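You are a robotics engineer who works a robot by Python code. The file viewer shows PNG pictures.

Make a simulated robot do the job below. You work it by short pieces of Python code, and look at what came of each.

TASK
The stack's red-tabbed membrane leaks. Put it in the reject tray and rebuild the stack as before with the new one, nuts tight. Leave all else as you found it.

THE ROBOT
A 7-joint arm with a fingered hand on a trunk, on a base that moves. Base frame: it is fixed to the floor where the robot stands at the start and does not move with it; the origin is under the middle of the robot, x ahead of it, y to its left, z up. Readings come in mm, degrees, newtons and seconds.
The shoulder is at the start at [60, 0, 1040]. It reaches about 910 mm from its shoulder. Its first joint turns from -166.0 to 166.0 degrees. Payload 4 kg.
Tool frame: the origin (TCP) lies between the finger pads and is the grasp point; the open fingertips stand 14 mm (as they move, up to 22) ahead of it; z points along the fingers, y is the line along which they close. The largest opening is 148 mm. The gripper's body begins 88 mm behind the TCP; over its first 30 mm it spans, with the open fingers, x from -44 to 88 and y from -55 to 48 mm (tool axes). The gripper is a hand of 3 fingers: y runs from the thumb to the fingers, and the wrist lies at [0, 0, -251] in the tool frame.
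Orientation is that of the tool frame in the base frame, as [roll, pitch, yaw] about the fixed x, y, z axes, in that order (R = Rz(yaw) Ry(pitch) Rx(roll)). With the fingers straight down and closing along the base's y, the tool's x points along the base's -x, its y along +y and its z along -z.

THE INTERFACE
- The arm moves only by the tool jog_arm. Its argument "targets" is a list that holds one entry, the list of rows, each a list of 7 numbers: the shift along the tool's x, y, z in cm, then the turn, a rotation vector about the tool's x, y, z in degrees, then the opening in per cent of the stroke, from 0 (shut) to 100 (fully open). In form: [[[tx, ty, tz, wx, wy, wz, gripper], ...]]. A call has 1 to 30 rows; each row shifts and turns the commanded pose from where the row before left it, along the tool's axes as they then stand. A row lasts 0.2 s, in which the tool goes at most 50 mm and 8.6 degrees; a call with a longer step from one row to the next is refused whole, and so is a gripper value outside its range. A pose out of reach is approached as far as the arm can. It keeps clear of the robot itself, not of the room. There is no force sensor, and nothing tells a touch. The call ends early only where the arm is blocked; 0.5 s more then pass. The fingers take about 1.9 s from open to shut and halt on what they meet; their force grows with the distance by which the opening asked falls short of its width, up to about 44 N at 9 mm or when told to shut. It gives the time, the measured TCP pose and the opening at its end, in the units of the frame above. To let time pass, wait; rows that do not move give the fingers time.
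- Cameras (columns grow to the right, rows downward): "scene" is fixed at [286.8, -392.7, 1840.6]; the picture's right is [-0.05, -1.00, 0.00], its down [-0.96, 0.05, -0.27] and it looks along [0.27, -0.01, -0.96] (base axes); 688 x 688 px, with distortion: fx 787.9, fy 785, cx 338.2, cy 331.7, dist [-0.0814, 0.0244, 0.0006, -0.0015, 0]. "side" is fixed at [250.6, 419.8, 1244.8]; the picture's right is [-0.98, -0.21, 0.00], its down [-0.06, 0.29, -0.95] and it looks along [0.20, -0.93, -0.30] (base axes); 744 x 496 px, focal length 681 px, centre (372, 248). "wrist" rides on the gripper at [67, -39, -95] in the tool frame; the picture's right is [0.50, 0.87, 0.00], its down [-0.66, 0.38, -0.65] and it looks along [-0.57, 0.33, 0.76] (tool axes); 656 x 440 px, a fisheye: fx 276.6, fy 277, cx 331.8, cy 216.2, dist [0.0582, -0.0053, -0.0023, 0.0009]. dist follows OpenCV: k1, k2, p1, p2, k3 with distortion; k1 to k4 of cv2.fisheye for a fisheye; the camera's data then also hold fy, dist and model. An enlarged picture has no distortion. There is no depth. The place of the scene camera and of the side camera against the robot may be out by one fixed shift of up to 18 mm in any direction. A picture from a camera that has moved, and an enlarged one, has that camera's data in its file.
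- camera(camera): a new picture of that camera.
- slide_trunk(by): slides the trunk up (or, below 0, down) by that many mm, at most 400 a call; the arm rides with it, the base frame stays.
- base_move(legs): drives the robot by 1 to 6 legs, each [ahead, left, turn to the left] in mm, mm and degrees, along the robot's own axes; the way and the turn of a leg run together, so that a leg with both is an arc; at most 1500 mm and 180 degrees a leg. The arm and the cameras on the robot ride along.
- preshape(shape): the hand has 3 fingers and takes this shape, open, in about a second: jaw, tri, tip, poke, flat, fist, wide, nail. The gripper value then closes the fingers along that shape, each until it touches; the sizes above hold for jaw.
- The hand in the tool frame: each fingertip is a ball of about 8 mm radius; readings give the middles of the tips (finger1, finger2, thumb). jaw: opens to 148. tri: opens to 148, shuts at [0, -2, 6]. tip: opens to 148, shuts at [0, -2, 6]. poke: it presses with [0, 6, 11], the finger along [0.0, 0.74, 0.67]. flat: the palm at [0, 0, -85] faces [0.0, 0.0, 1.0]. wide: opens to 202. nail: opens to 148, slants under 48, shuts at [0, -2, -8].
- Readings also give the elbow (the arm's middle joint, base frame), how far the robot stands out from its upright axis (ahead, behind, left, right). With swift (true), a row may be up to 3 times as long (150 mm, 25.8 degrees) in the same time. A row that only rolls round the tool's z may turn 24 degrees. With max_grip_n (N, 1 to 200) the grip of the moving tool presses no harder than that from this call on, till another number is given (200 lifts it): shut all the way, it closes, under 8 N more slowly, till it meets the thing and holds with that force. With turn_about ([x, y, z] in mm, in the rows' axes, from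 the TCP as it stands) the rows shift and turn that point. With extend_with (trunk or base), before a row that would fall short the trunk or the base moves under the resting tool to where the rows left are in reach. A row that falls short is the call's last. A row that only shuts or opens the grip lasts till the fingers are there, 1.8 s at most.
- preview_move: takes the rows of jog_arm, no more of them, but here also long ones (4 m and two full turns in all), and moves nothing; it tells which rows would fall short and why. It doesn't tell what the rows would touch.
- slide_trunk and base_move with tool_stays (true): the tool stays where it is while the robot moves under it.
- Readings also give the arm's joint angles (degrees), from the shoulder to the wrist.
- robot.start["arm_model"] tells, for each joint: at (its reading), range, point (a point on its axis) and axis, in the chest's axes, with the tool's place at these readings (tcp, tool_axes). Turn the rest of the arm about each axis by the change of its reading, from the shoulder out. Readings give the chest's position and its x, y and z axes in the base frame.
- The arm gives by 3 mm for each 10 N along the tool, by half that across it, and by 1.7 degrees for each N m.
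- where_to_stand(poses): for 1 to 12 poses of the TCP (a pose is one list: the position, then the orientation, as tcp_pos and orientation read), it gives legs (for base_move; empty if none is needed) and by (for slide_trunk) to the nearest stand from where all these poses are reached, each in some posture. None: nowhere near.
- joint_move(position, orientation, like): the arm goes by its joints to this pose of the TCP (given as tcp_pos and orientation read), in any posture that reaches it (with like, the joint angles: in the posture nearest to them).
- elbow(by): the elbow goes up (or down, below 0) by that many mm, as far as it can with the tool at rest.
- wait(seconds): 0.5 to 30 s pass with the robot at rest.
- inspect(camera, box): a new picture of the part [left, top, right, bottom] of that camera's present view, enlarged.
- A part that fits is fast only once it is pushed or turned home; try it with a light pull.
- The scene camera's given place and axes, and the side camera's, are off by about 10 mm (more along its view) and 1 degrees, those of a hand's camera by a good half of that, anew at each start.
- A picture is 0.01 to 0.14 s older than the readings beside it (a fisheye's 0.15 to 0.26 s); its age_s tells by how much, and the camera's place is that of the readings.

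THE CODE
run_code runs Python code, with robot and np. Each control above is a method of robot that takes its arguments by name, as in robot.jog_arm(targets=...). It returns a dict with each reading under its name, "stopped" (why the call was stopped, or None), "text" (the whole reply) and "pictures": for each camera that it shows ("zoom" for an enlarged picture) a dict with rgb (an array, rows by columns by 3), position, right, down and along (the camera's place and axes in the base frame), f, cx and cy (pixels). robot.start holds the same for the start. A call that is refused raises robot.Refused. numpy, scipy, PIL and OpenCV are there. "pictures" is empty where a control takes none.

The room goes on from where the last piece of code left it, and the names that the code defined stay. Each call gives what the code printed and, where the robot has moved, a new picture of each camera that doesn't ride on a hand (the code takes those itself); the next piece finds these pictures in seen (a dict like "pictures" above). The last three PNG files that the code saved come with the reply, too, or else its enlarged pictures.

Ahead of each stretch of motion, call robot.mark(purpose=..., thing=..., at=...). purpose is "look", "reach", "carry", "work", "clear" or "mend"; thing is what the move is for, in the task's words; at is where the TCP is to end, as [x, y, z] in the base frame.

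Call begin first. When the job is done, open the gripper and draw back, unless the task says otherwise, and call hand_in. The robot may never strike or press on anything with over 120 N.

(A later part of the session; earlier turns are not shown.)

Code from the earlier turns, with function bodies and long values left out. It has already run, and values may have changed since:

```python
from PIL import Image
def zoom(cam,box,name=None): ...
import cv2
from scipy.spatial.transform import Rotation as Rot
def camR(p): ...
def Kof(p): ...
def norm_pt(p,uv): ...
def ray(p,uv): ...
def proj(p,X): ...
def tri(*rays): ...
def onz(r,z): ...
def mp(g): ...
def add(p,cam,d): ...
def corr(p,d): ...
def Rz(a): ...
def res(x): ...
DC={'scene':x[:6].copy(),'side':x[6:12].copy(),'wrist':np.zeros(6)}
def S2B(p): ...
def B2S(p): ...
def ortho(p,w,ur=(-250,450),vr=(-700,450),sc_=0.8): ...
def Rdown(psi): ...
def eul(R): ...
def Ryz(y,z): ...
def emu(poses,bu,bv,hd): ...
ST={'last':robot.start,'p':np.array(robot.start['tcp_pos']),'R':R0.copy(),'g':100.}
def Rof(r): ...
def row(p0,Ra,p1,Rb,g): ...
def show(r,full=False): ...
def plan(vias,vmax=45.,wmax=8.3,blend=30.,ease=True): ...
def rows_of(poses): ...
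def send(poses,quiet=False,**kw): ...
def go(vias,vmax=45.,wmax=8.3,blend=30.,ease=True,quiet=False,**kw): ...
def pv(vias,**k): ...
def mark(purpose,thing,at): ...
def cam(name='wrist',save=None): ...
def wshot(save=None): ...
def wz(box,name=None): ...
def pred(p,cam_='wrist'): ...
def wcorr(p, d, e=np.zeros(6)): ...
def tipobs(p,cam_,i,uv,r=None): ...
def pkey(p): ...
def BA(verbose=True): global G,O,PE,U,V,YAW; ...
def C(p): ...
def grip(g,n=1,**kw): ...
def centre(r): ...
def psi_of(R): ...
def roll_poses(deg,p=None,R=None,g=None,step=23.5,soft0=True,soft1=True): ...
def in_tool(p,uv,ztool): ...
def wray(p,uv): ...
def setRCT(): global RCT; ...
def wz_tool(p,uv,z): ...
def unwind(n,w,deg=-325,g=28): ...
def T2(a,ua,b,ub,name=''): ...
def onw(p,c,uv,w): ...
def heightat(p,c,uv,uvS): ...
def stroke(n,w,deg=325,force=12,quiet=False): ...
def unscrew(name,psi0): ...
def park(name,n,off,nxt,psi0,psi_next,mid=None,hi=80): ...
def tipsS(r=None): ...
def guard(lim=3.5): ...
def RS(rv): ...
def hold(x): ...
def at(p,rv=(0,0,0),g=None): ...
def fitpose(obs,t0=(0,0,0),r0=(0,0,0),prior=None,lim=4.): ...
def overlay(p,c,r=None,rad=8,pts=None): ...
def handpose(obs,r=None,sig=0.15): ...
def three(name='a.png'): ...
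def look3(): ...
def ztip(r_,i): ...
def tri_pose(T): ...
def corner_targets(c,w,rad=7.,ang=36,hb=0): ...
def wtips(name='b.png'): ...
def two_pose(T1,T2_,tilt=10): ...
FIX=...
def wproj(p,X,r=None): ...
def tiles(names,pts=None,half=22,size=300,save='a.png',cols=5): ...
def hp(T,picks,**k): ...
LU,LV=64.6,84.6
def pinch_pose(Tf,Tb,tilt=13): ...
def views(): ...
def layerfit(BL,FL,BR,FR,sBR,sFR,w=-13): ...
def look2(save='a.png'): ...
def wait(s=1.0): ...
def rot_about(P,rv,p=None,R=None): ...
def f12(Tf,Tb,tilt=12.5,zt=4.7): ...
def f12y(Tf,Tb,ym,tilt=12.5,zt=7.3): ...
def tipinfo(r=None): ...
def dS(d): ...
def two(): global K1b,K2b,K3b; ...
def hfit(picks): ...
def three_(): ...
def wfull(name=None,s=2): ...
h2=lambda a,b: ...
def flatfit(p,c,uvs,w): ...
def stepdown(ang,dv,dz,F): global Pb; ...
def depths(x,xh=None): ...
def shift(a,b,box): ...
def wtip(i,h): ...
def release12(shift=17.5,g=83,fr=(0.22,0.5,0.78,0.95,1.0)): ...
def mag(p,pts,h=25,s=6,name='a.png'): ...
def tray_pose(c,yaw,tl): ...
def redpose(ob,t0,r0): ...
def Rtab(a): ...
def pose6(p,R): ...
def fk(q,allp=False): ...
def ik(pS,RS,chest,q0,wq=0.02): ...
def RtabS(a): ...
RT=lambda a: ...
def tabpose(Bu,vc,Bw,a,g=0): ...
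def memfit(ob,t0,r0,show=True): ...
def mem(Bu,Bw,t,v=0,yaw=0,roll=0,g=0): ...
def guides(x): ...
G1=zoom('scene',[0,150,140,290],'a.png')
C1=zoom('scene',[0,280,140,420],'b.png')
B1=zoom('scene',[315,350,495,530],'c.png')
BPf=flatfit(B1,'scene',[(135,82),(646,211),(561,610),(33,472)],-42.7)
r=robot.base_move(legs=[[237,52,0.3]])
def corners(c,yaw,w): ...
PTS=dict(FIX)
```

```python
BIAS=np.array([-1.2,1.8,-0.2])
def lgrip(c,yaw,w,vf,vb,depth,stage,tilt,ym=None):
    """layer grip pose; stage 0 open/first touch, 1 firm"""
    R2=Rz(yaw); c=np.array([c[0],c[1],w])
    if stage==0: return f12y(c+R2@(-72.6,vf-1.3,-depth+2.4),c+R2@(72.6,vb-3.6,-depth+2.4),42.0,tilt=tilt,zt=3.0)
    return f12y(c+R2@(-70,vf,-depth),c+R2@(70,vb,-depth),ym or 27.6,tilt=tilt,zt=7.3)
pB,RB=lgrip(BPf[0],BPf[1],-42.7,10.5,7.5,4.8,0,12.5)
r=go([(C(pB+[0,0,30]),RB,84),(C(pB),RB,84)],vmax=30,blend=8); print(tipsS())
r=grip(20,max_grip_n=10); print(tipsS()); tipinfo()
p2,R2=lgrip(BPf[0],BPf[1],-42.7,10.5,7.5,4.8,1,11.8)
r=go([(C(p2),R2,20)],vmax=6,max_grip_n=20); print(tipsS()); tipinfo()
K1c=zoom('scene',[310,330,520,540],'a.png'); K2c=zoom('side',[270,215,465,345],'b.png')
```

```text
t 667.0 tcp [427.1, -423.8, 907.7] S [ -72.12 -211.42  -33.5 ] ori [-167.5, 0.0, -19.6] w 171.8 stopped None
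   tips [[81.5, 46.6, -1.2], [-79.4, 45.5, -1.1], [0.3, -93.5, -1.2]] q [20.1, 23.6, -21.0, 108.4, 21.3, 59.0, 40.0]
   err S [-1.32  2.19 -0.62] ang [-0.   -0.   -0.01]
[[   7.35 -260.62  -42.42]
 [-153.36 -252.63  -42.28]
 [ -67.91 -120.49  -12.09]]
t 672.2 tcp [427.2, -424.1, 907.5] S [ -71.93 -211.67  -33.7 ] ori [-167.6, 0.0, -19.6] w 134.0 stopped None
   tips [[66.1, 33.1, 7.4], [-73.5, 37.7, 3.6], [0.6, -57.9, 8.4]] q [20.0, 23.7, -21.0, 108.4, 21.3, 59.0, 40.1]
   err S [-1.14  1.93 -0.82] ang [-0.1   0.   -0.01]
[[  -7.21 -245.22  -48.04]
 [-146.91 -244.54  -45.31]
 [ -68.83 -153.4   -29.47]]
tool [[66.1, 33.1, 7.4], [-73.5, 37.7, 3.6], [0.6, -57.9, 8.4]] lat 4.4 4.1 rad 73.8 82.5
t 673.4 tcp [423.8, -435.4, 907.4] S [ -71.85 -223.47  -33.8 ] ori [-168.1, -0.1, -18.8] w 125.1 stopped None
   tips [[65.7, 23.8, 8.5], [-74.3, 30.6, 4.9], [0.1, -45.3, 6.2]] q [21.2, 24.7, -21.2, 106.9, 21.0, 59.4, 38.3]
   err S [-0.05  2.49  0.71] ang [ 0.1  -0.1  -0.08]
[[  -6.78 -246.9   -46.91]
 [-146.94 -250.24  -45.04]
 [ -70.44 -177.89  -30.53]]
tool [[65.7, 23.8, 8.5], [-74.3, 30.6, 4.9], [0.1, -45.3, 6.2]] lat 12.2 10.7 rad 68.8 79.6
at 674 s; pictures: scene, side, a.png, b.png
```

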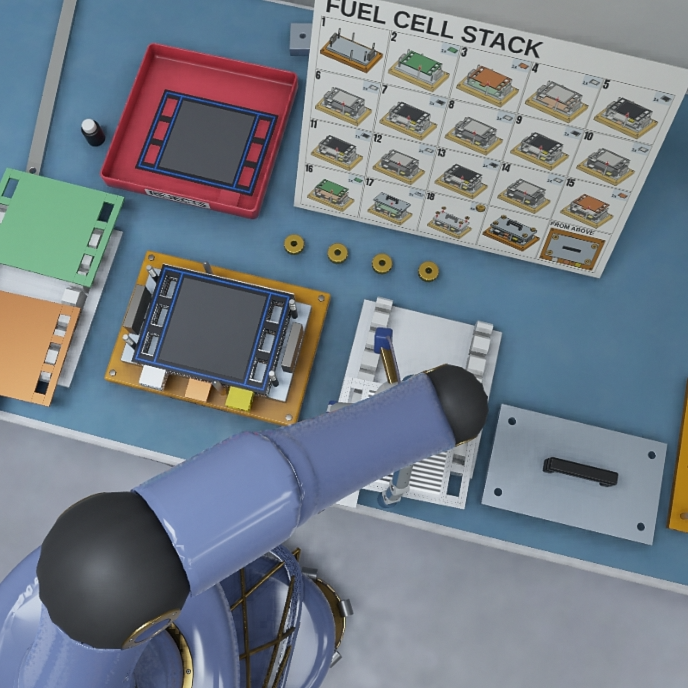

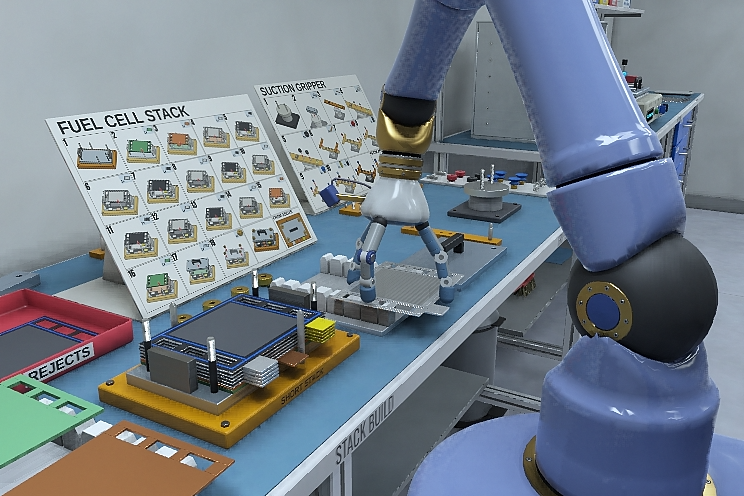

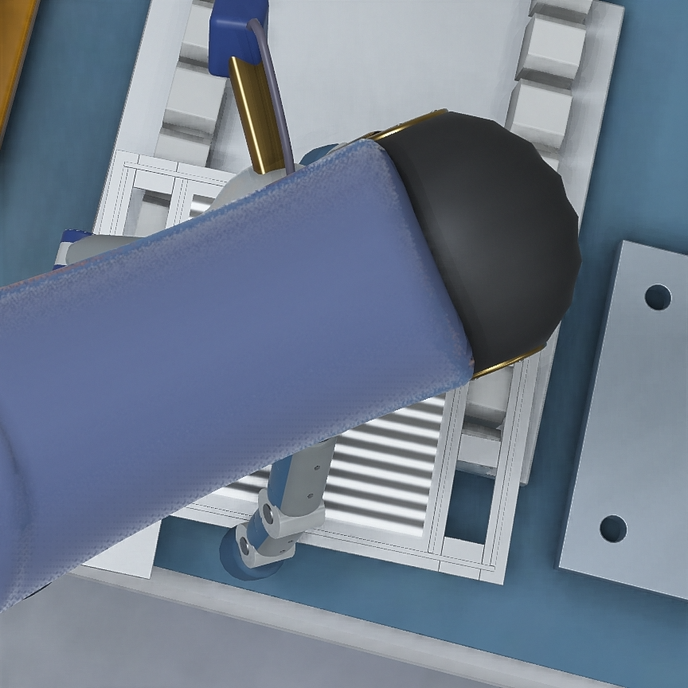

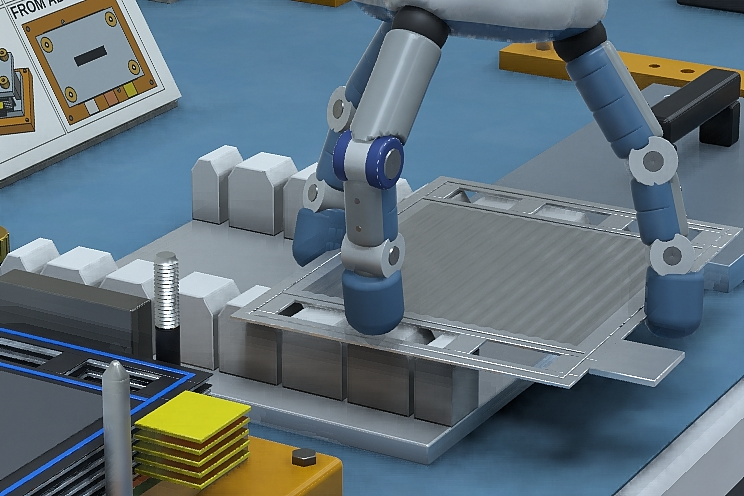

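```python
ob=[(K2c,'side',(LU,LV,0),(231,316)),(K2c,'side',(-LU,LV,0),(570,387)),(K2c,'side',(LU,-LV,0),(440,176)),(K2c,'side',(-LU,-LV,0),(743,229)),(K1c,'scene',(-LU,-LV,0),(503,584)),(K1c,'scene',(LU,LV,0),(115,150))]
mag([o[0] for o in ob],[o[3] for o in ob],h=16,name='c.png')
x=fitpose(ob,t0=(-74,-259,-42)); depths(x)
a=wz(wtip(0,45)); b=wz(wtip(1,45)); Image.fromarray(np.hstack([a['rgb'],b['rgb']])).save('a.png'); W=wfull('b.png')
```

```text
pose [ -76.51 -257.4   -43.22   -0.04   -0.5     2.67] rms px 0.30528121965391863
tips in plate frame [[70.1, 7.2, -4.3], [-70.0, 10.4, -1.2], [9.9, 79.1, 12.7]]
corners w [-42.7, -42.6, -43.7, -43.8]
at 678 s; pictures: c.png, a.png, b.png
```

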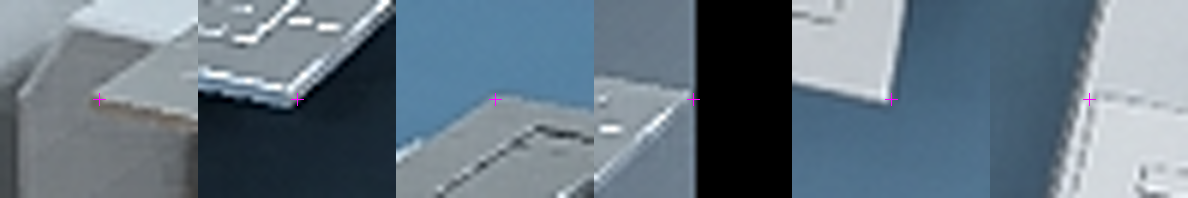

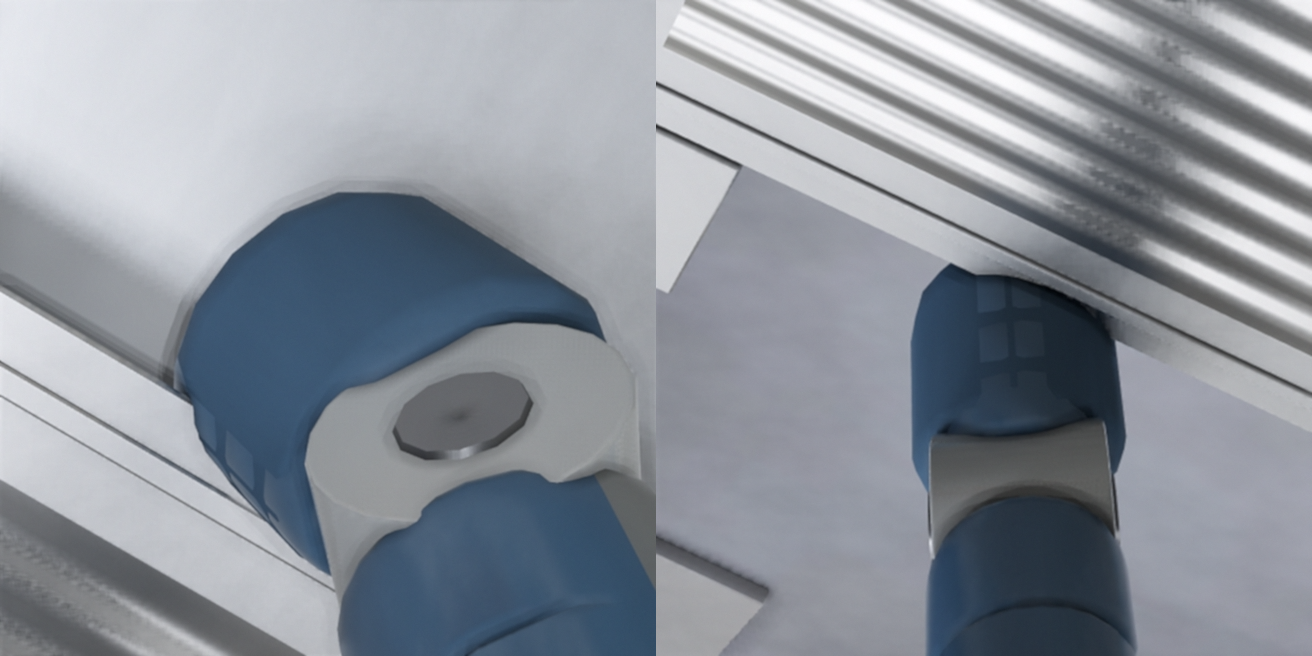

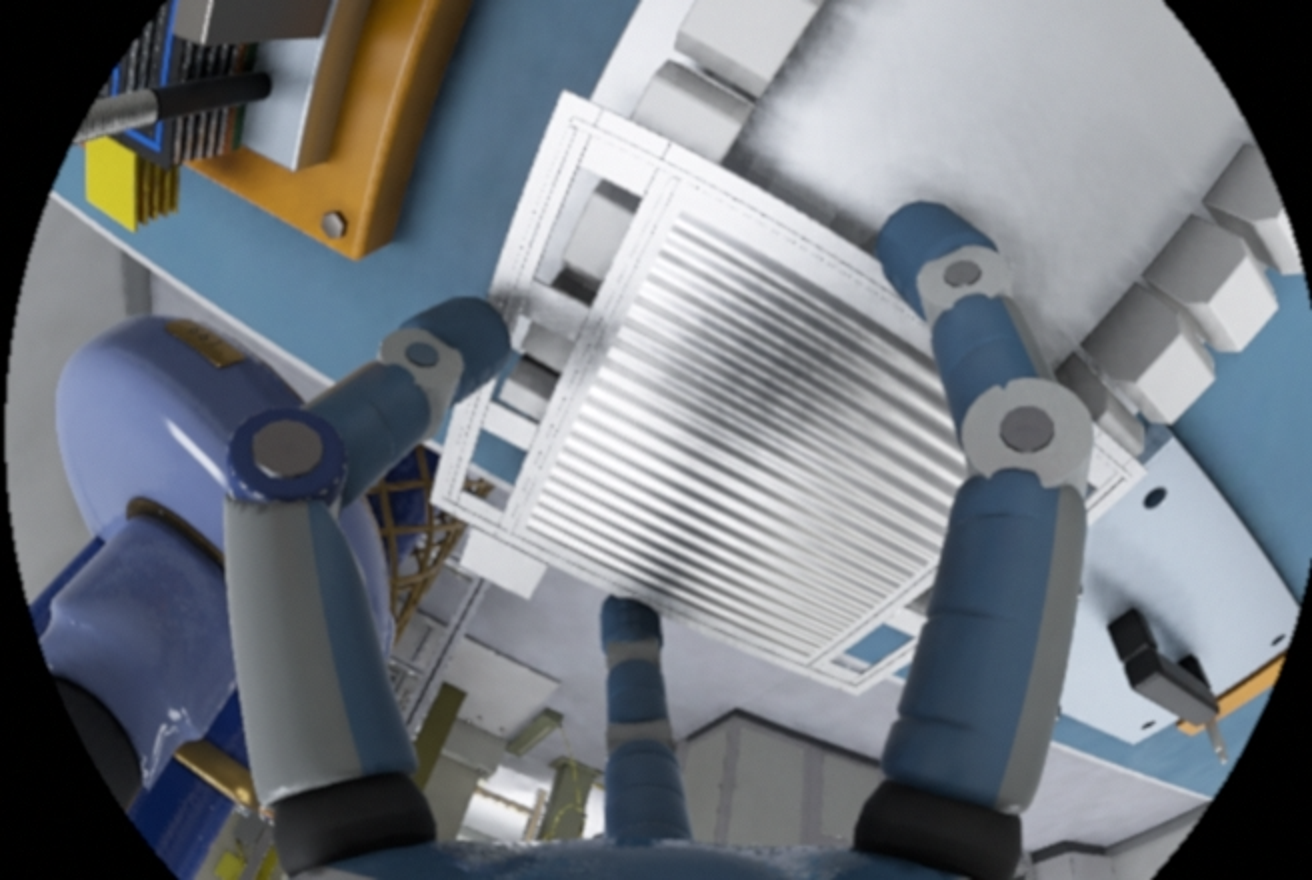

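```python
hold(x)
mark('carry','top bipolar plate',at((0,0,-20))[0])
r=go([at((-76.5,-257.4,-38),(-0.3,-0.5,2.5),20),at((-76,-257,-28),(-1.5,0,1.5),20)],vmax=6,wmax=1.2,blend=2); print(tipsS()); tipinfo()
K1c=zoom('scene',[310,330,520,540],'a.png'); K2c=zoom('side',[270,205,480,345],'b.png')
```

```text
t 679.1 tcp [423.4, -436.3, 922.2] S [ -71.97 -224.45  -19.  ] ori [-169.6, 0.3, -19.7] w 125.1 stopped None
   tips [[65.7, 23.8, 8.5], [-74.3, 30.6, 4.9], [0.1, -45.3, 6.2]] q [19.5, 22.9, -22.1, 106.4, 19.0, 60.4, 41.6]
   err S [-1.39  1.    1.13] ang [ 0.08 -0.11  0.2 ]
[[  -7.38 -249.23  -32.  ]
 [-147.55 -250.32  -28.96]
 [ -69.82 -178.83  -16.92]]
tool [[65.7, 23.8, 8.5], [-74.3, 30.6, 4.9], [0.1, -45.3, 6.2]] lat 12.2 10.7 rad 68.8 79.6
at 679 s; pictures: scene, side, a.png, b.png
```

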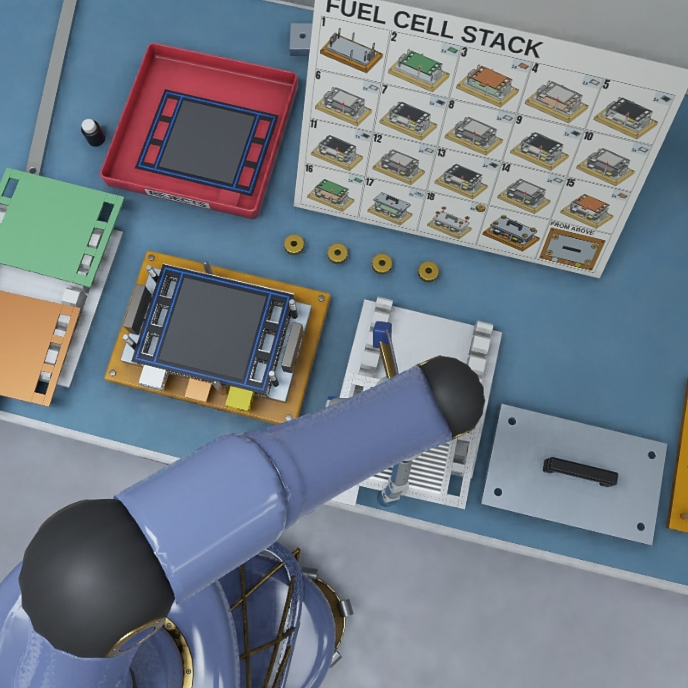

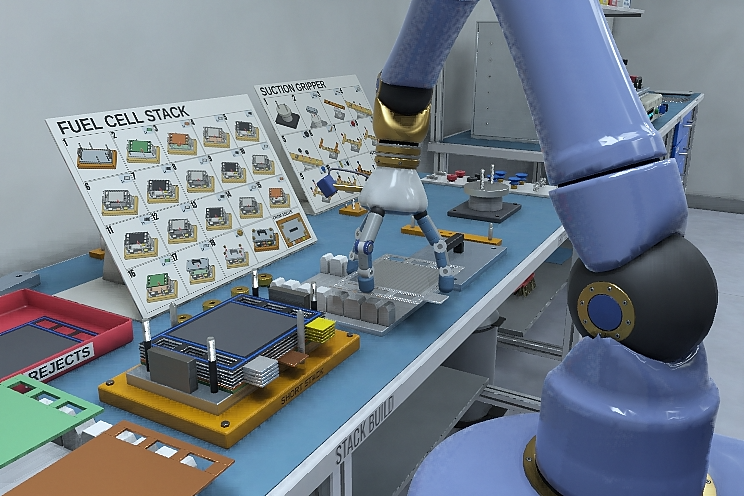

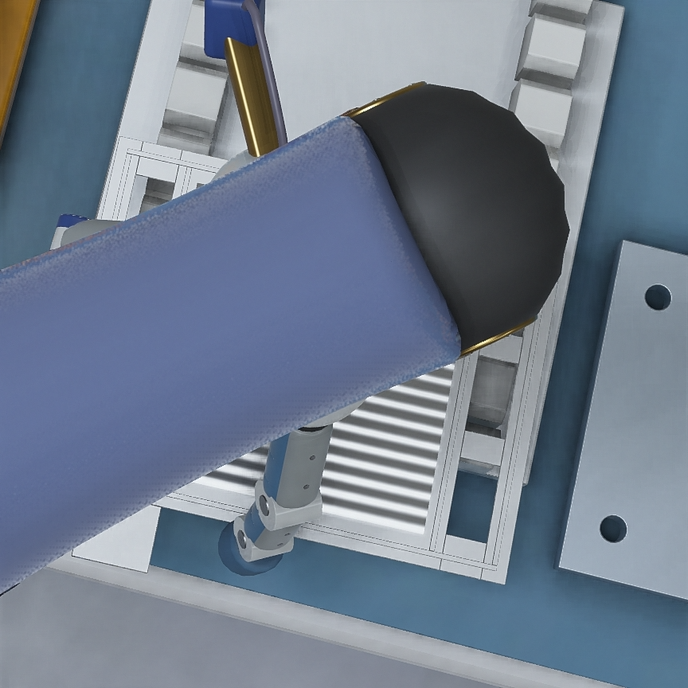

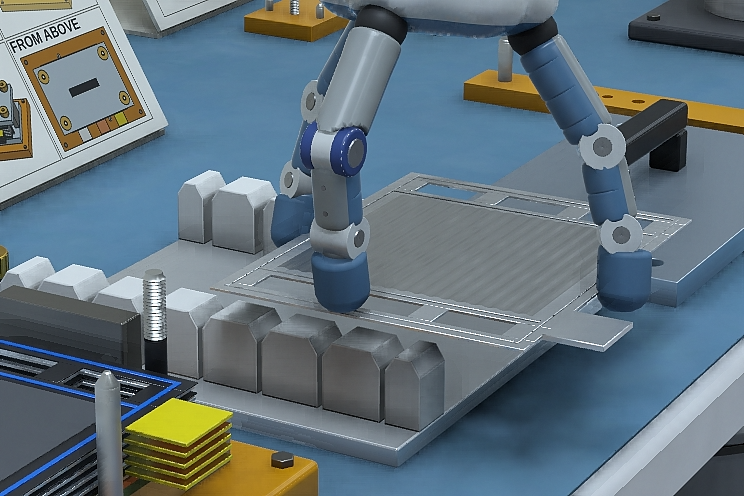

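```python
ob=[(K2c,'side',(LU,LV,0),(209,288)),(K2c,'side',(-LU,LV,0),(524,348)),(K2c,'side',(LU,-LV,0),(413,172)),(K2c,'side',(-LU,-LV,0),(692,221)),(K1c,'scene',(-LU,-LV,0),(505,584)),(K1c,'scene',(LU,LV,0),(119,137))]
mag([o[0] for o in ob],[o[3] for o in ob],h=16,name='c.png')
x=fitpose(ob,t0=(-74,-259,-28)); depths(x)
```

```text
pose [ -75.96 -257.24  -28.63    1.49    0.15    1.65] rms px 0.8494977752480743
tips in plate frame [[68.8, 5.9, -3.4], [-71.4, 9.0, -0.7], [8.4, 78.5, 9.7]]
corners w [-26.6, -31.0, -30.7, -26.3]
at 679 s; pictures: c.png
```

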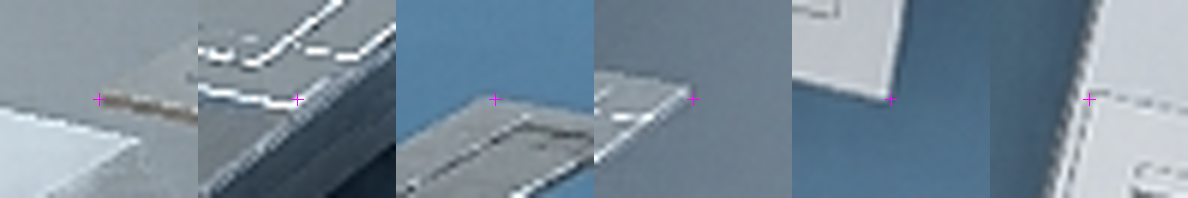

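```python
hold(x)
r=go([at((-74,-240,20),(0.5,0,0.8),20),at((-50,-150,32),(0,0,0),20),at((0,0,30),(0,0,0),20),at((0,0,19),(0,0,0),20)],vmax=26,blend=30); print(tipsS()); tipinfo()
K1c=zoom('scene',[130,230,330,430],'a.png'); K2c=zoom('side',[120,240,345,390],'b.png')
```

```text
t 682.3 tcp [574.2, -211.4, 967.9] S [ 5.84 34.91 26.7 ] ori [-171.1, 0.1, -21.4] w 125.0 stopped None
   tips [[65.7, 23.8, 8.5], [-74.3, 30.6, 4.9], [0.1, -45.3, 6.2]] q [-9.3, 15.8, -11.0, 106.0, 13.9, 58.9, 86.0]
   err S [-0.44  3.08  0.01] ang [ 0.06 -0.07  0.16]
[[ 69.69   7.89  14.5 ]
 [-70.46  11.03  17.25]
 [  9.34  80.49  27.58]]
tool [[65.7, 23.8, 8.5], [-74.3, 30.6, 4.9], [0.1, -45.3, 6.2]] lat 12.2 10.7 rad 68.8 79.6
at 682 s; pictures: scene, side, a.png, b.png
```

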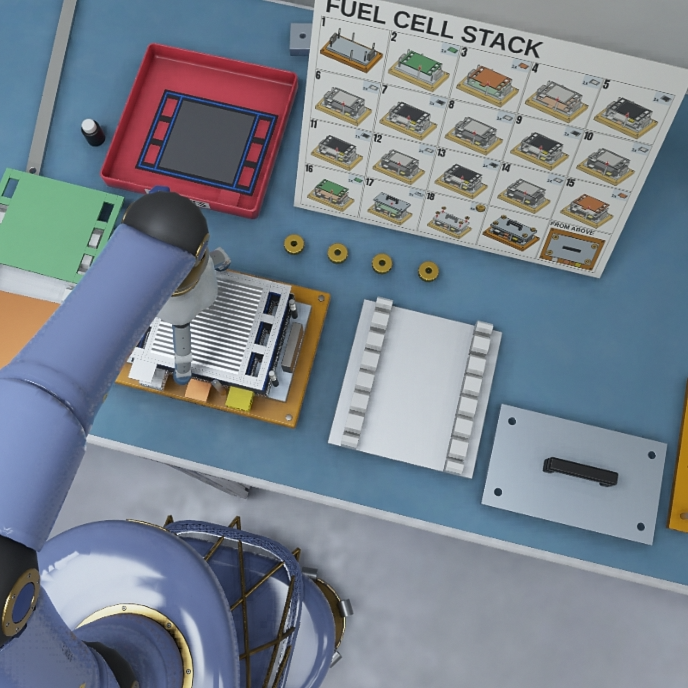

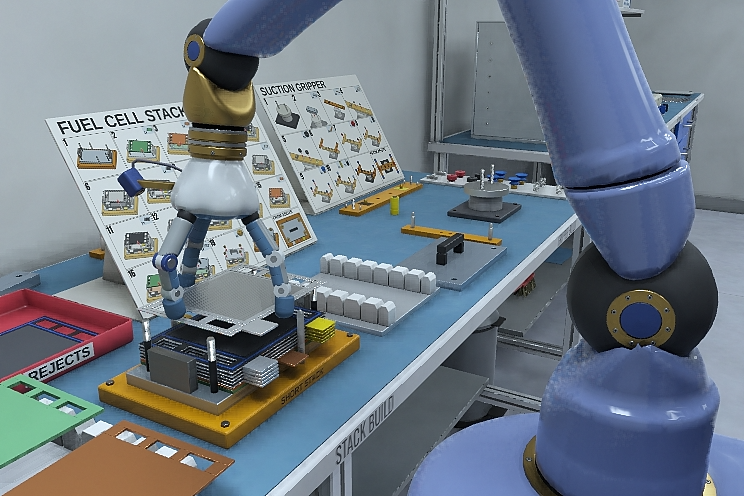

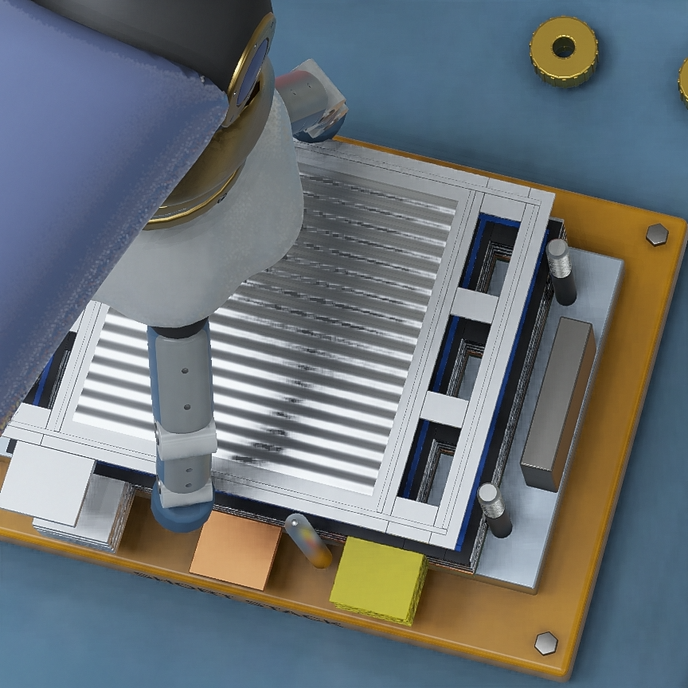

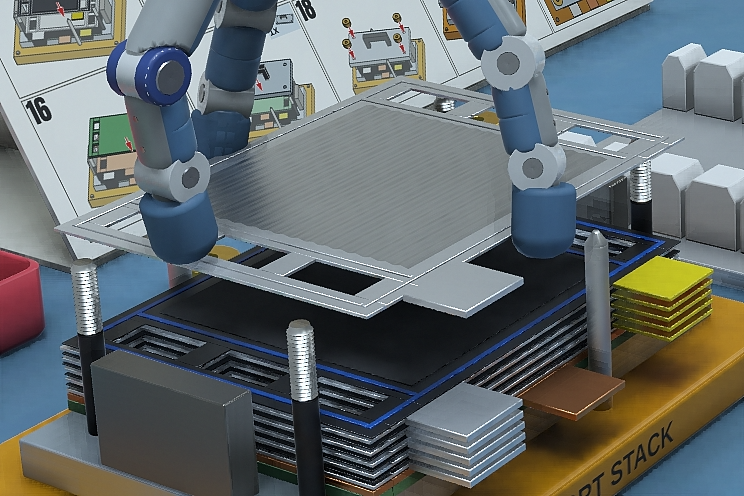

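```python
MC=dict(BL=(LU,LV,0),FL=(-LU,LV,0),BR=(LU,-LV,0),FR=(-LU,-LV,0))
def ctiles(x,which=('sBL','sFL','sBR','sFR','tBR','tFR','tFL','tBL'),M=None,h=24,s=5,name='c.png'):
    """s..: side camera, t..: scene camera; 6x zoom, magnified s times; marker at the predicted corner"""
    M=M or MC; Rp=Rot.from_rotvec(np.radians(x[3:])).as_matrix(); out={}; ims=[]; base={c:cam(c) for c in ('side','scene')}
    for k in which:
        c='side' if k[0]=='s' else 'scene'; X=S2B(x[:3]+Rp@np.array(M[k[1:]],float)); uv=proj(corr(base[c],DC[c]),X)[0]
        hw,hh=(62,41) if c=='side' else (57,57); Wd,Hd=(744,496) if c=='side' else (688,688)
        cx=int(np.clip(uv[0],hw,Wd-hw)); cy=int(np.clip(uv[1],hh,Hd-hh))
        p=zoom(c,[cx-hw,cy-hh,cx+hw,cy+hh]); q=np.round(proj(corr(p,DC[c]),X)[0]).astype(int)
        im=np.pad(p['rgb'],((h+60,h+60),(h+60,h+60),(0,0)))[q[1]+60:q[1]+60+2*h+1,q[0]+60:q[0]+60+2*h+1]
        im=cv2.resize(im,None,fx=s,fy=s,interpolation=cv2.INTER_CUBIC); m=h*s+s//2
        for d in range(-4,5):
            if d: cv2.line(im,(m+d*5*s,m-2),(m+d*5*s,m+2),(255,0,255)); cv2.line(im,(m-2,m+d*5*s),(m+2,m+d*5*s),(255,0,255))
        cv2.drawMarker(im,(m,m),(255,0,255),0,11,1); cv2.putText(im,k,(3,14),0,0.5,(255,255,0))
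        n=len(ims); out[k]=(p,c,M[k[1:]],q,np.array([(n%4)*im.shape[1]+m,(n//4)*im.shape[0]+m]),s); ims.append(im)
    while len(ims)%4: ims.append(np.zeros_like(ims[0]))
    Image.fromarray(np.vstack([np.hstack(ims[i:i+4]) for i in range(0,len(ims),4)])).save(name); print({k:tuple(v[4].tolist()) for k,v in out.items()}); return out
def cfit(CT,picks,x0,**k):
    ob=[(CT[n][0],CT[n][1],CT[n][2],CT[n][3]+(np.array(uv,float)-CT[n][4])/CT[n][5]) for n,uv in picks.items()]
    return fitpose(ob,t0=x0[:3],r0=x0[3:],**k)
ob=[(K2c,'side',(LU,LV,0),(53,227)),(K2c,'side',(-LU,LV,0),(366,317)),(K2c,'side',(LU,-LV,0),(399,79)),(K2c,'side',(-LU,-LV,0),(682,138)),(K1c,'scene',(LU,-LV,0),(555,193)),(K1c,'scene',(-LU,-LV,0),(455,551))]
x=fitpose(ob,t0=(0,0,19)); CT=ctiles(x)
```

```text
pose [-2.53  0.3  18.02  0.16 -0.21 -0.06] rms px 1.060376299596478
{'sBL': (122, 122), 'sFL': (367, 122), 'sBR': (612, 122), 'sFR': (857, 122), 'tBR': (122, 367), 'tFR': (367, 367), 'tFL': (612, 367), 'tBL': (857, 367)}
at 682 s; pictures: c.png
```

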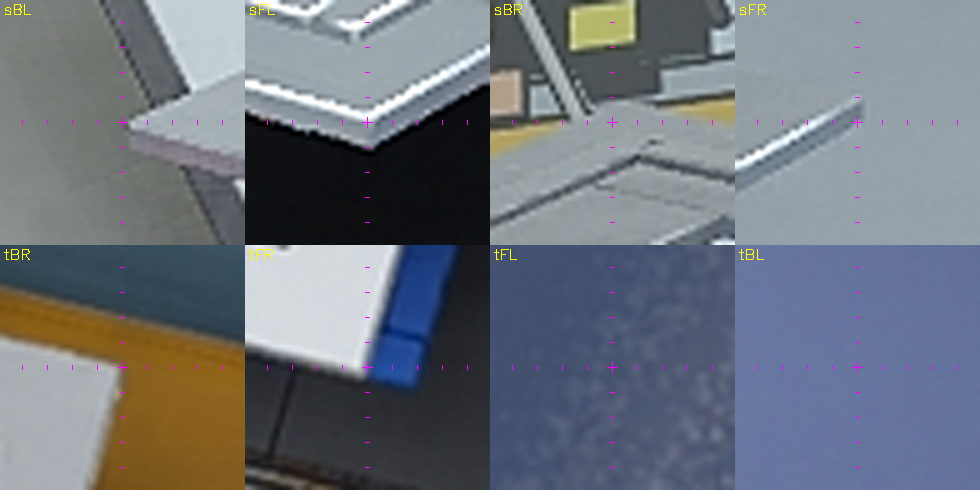

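```python
x=cfit(CT,dict(sBL=(127,123),sFL=(371,120),sBR=(622,98),sFR=(863,100),tBR=(124,366),tFR=(366,380)),x); depths(x); guides(x); hold(x)
r=go([at((0,0,15.5),(0,0,0.1),20),at((0,0,14.5),(0,0,0.1),20)],vmax=2.5,blend=0.5); print(tipsS())
x=np.array([0,0,14.5,0,0,0.1]); CT=ctiles(x,which=('sBL','sFL','sBR','sFR','tBR','tFR'))
```

```text
pose [-2.8   0.12 18.52 -0.18 -0.25 -0.12] rms px 0.5415542270630911
tips in plate frame [[72.5, 7.9, -4.3], [-67.7, 10.8, -0.9], [12.0, 80.4, 9.3]]
corners w [18.5, 19.1, 18.5, 18.0]
BL gap 0.78 w 18.5 | BR gap 0.82 w 19.0 | FL gap 0.59 w 18.1 | FR gap 1.01 w 18.6 | pinB gap 3.64 w 18.7 | pinF gap -1.95 w 18.3 | 
t 683.5 tcp [574.3, -211.9, 964.6] S [ 6.09 34.46 23.4 ] ori [-171.1, 0.1, -21.4] w 125.0 stopped None
   tips [[65.7, 23.8, 8.5], [-74.3, 30.6, 4.9], [0.1, -45.3, 6.2]] q [-9.2, 16.4, -10.9, 105.9, 14.1, 58.3, 85.7]
   err S [-2.9   2.74  0.67] ang [-0.13 -0.32 -0.06]
[[ 69.94   7.44  11.2 ]
 [-70.21  10.58  13.95]
 [  9.58  80.04  24.28]]
{'sBL': (122, 122), 'sFL': (367, 122), 'sBR': (612, 122), 'sFR': (857, 122), 'tBR': (122, 367), 'tFR': (367, 367)}
at 684 s; pictures: scene, side, c.png
```

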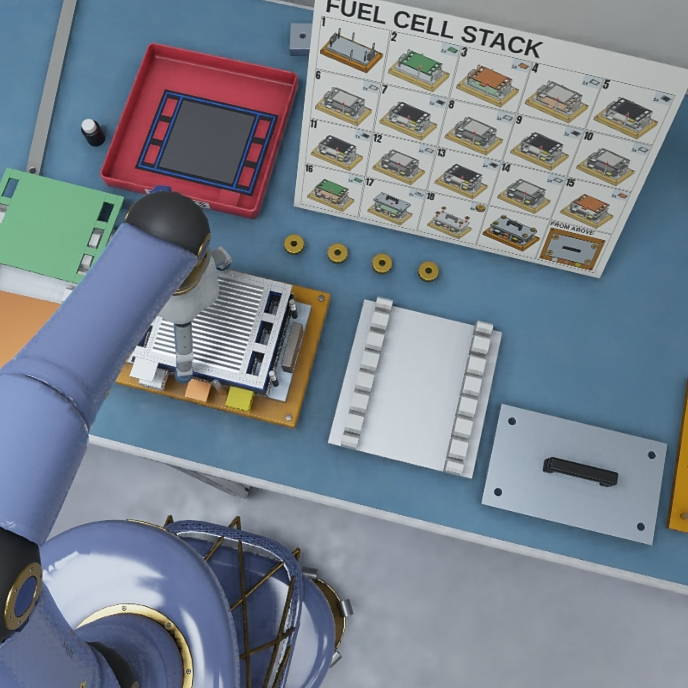

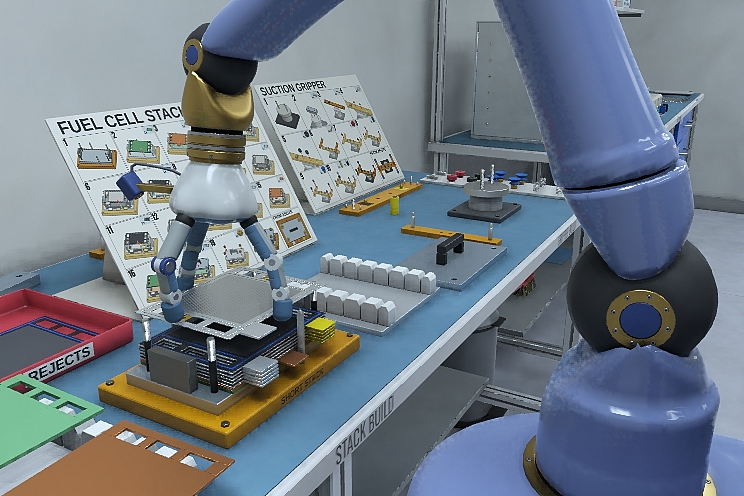

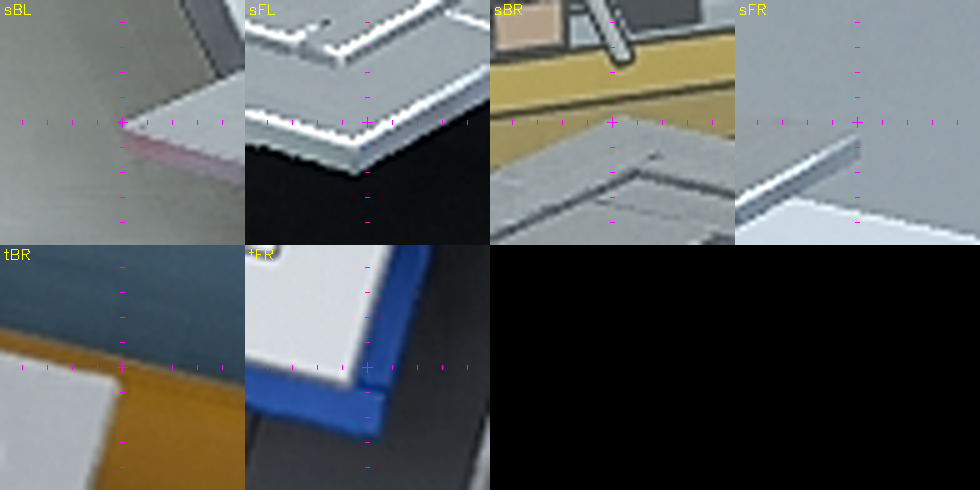

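```python
x=cfit(CT,dict(sBL=(122,124),sFL=(355,144),sBR=(621,113),sFR=(860,137),tBR=(121,381),tFR=(351,387)),x); depths(x); guides(x)
```

```text
pose [-0.28  0.2  14.38 -0.11 -0.27 -0.16] rms px 0.4410732334827077
tips in plate frame [[70.2, 7.4, -3.5], [-70.0, 10.2, -0.1], [9.7, 79.8, 10.0]]
corners w [14.5, 14.9, 14.2, 13.9]
BL gap 0.73 w 14.4 | BR gap 0.87 w 14.8 | FL gap 0.48 w 14.0 | FR gap 1.12 w 14.3 | pinB gap 1.11 w 14.6 | pinF gap 0.54 w 14.1 |
at 684 s; pictures: none, as the robot has not moved
```

```python
hold(x)
r=go([at((0.1,0,12.5),(0,-0.1,0.1),20),at((0.1,0,-7),(0,-0.1,0.1),20)],vmax=5,blend=0.5); print(tipsS()); tipinfo()
x=np.array([0,0,-7,0,0,0.1]); CT=ctiles(x,which=('sBL','sFL','sBR','sFR','tBR','tFR'))
```

```text
t 685.0 tcp [575.6, -214.0, 942.2] S [ 7.95 32.83  1.  ] ori [-171.1, 0.6, -21.1] w 125.0 stopped None
   tips [[65.7, 23.8, 8.5], [-74.3, 30.6, 4.9], [0.1, -45.3, 6.2]] q [-8.8, 18.5, -10.6, 107.0, 14.8, 55.8, 84.3]
   err S [-1.31  1.29 -0.38] ang [-0.2   0.   -0.02]
[[ 71.83   6.16 -11.77]
 [-68.31   8.57  -7.8 ]
 [ 11.21  78.43   1.88]]
tool [[65.7, 23.8, 8.5], [-74.3, 30.6, 4.9], [0.1, -45.3, 6.2]] lat 12.2 10.7 rad 68.8 79.6
{'sBL': (122, 122), 'sFL': (367, 122), 'sBR': (612, 122), 'sFR': (857, 122), 'tBR': (122, 367), 'tFR': (367, 367)}
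at 685 s; pictures: scene, side, c.png
```

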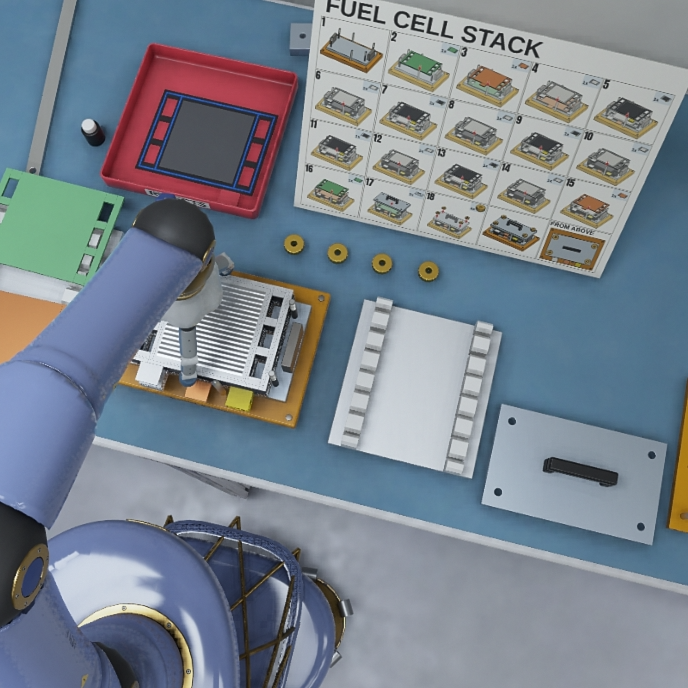

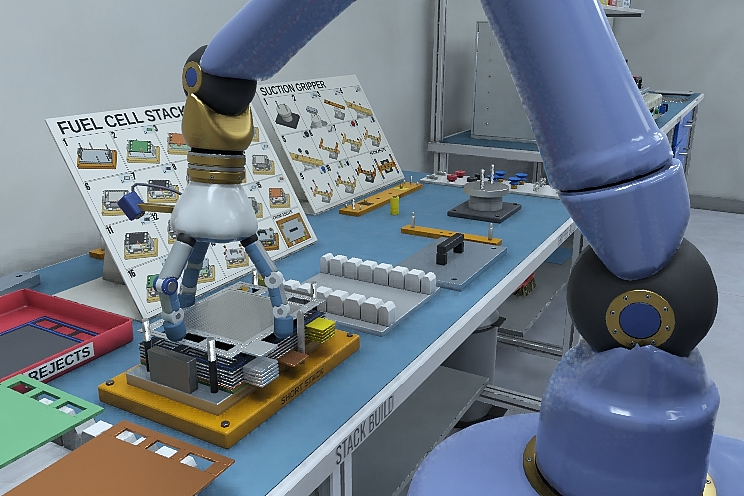

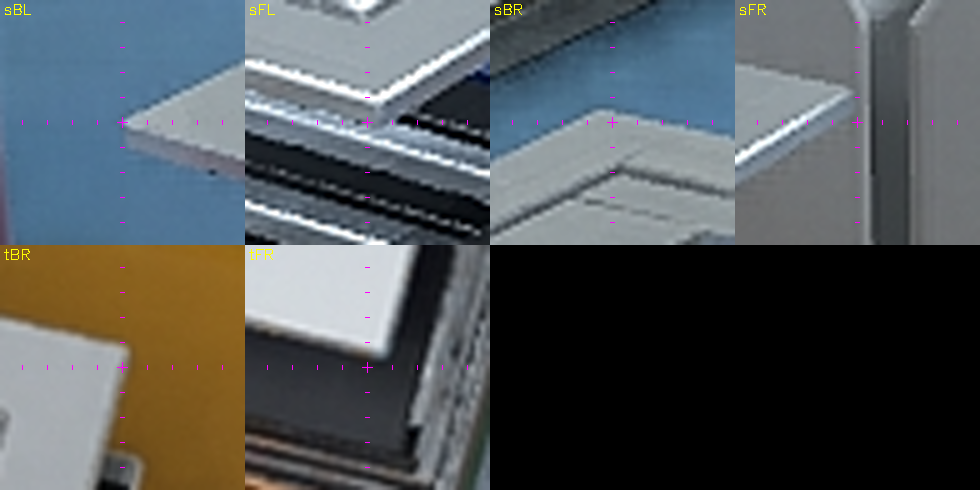

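```python
x=cfit(CT,dict(sBL=(123,123),sFL=(377,100),sBR=(604,108),sFR=(853,91),tBR=(129,348),tFR=(387,357)),x); depths(x); guides(x); hold(x)
r=go([at((0,0.1,-8.5),(0,0,0.1),20),at((0,0.1,-19.8),(0,0,0.1),20)],vmax=3.5,blend=0.5); print(tipsS()); tipinfo()
x=np.array([0,0,-20,0,0,0.1]); CT=ctiles(x,which=('sBL','sFL','sBR','sFR','tBR','tFR'),name='d.png'); three_()
```

```text
pose [ 0.34 -0.39 -6.5  -0.17  0.24  0.31] rms px 0.42496484091546066
tips in plate frame [[71.5, 6.2, -5.0], [-68.6, 9.3, -1.6], [11.3, 78.7, 8.7]]
corners w [-7.0, -6.5, -6.0, -6.5]
BL gap 0.94 w -6.9 | BR gap 0.66 w -6.4 | FL gap 1.43 w -6.6 | FR gap 0.16 w -6.1 | pinB gap 0.71 w -6.8 | pinF gap 1.38 w -6.1 | 
t 686.4 tcp [575.2, -212.3, 930.7] S [  7.06  34.34 -10.5 ] ori [-170.6, 0.2, -21.0] w 124.8 stopped None
   tips [[64.8, 23.8, 9.2], [-72.5, 31.4, 4.5], [0.1, -45.3, 6.2]] q [-8.2, 19.4, -10.3, 108.5, 16.0, 53.3, 82.8]
   err S [-1.94  2.37  1.3 ] ang [ 0.1  -0.19  0.29]
[[ 70.19   8.06 -23.69]
 [-67.34   9.05 -19.82]
 [ 10.24  79.93  -9.22]]
tool [[64.8, 23.8, 9.2], [-72.5, 31.4, 4.5], [0.1, -45.3, 6.2]] lat 11.8 9.1 rad 68.0 78.5
{'sBL': (122, 122), 'sFL': (367, 122), 'sBR': (612, 122), 'sFR': (857, 122), 'tBR': (122, 367), 'tFR': (367, 367)}
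at 686 s; pictures: scene, side, c.png, a.png, b.png
```

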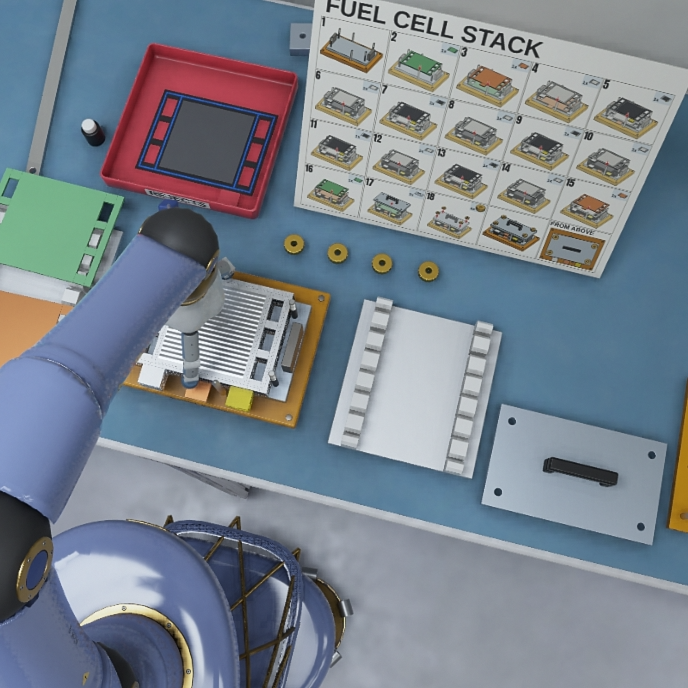

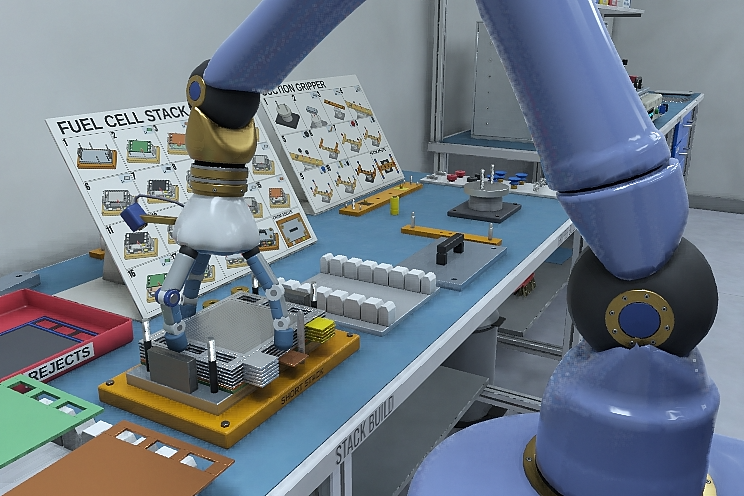

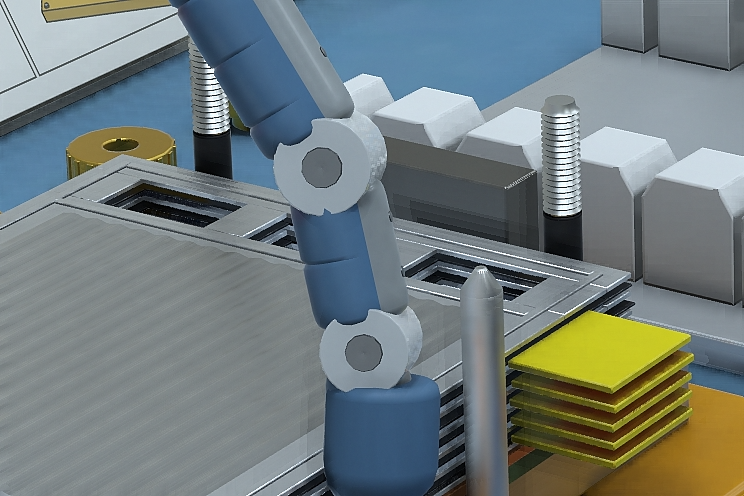

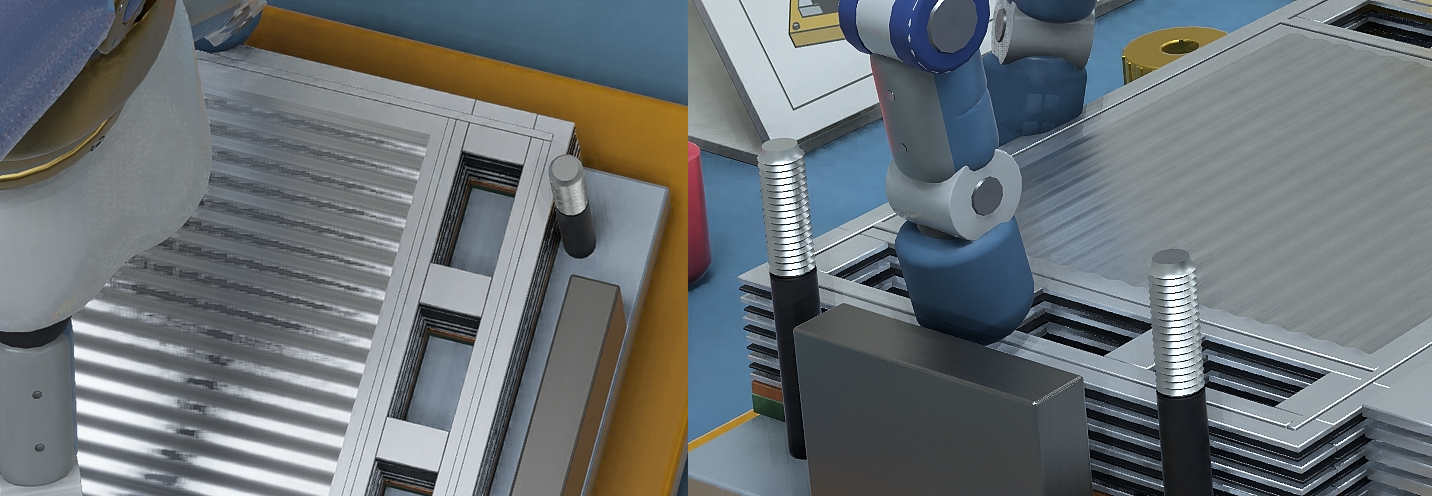

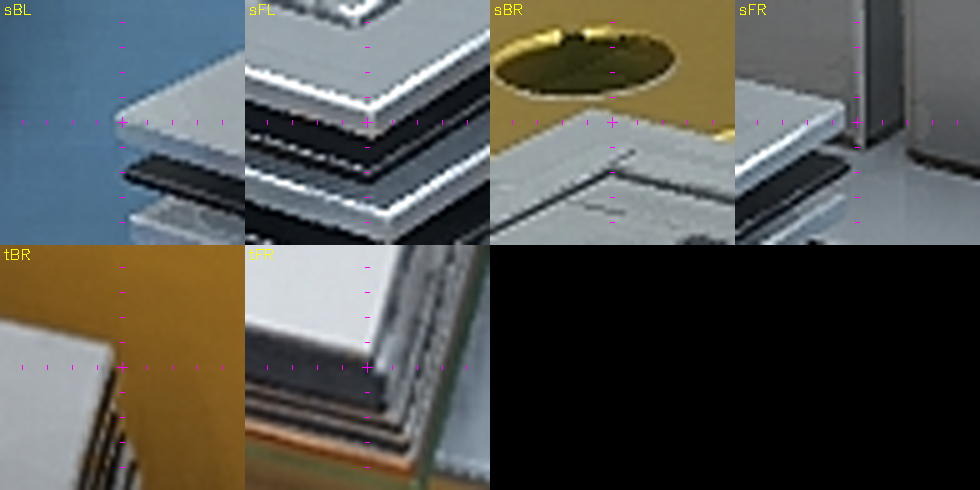

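```python
mark('clear','top bipolar plate',ST['p']+dS((0,14,4)))
pa,Ra=rot_about((0,8.5,-21),(6.8,0,0)); pa=pa+dS((0,0,-0.6))
A=plan([(pa,Ra,20)],wmax=2.6)
nrm=dS((0,1,0)); B=[(pa+nrm*15*f,Ra,82) for f in (0.22,0.5,0.78,0.95,1,1,1)]
r=send(A+B); print(tipsS()); tipinfo()
x=np.array([0,0,-20,0,0,0.1]); CT=ctiles(x,which=('sBL','sFL','sBR','sFR','tBR','tFR'),name='d.png'); three_()
```

```text
t 688.9 tcp [579.0, -198.3, 931.0] S [  6.57  48.84 -10.2 ] ori [-164.0, 1.0, -21.1] w 166.8 stopped None
   tips [[78.9, 45.7, -0.4], [-78.7, 45.7, 1.4], [0.3, -91.1, -0.5]] q [-4.6, 19.9, -8.3, 108.5, 23.2, 54.8, 77.0]
   err S [-2.44  3.12 -0.52] ang [-0.06  0.13  0.11]
[[ 82.02  -0.53 -23.79]
 [-75.18  10.85 -22.77]
 [ 13.35 136.01  15.38]]
tool [[78.9, 45.7, -0.4], [-78.7, 45.7, 1.4], [0.3, -91.1, -0.5]] lat -0.1 -0.2 rad 91.2 91.0
{'sBL': (122, 122), 'sFL': (367, 122), 'sBR': (612, 122), 'sFR': (857, 122), 'tBR': (122, 367), 'tFR': (367, 367)}
at 689 s; pictures: scene, side, c.png, a.png, b.png
```

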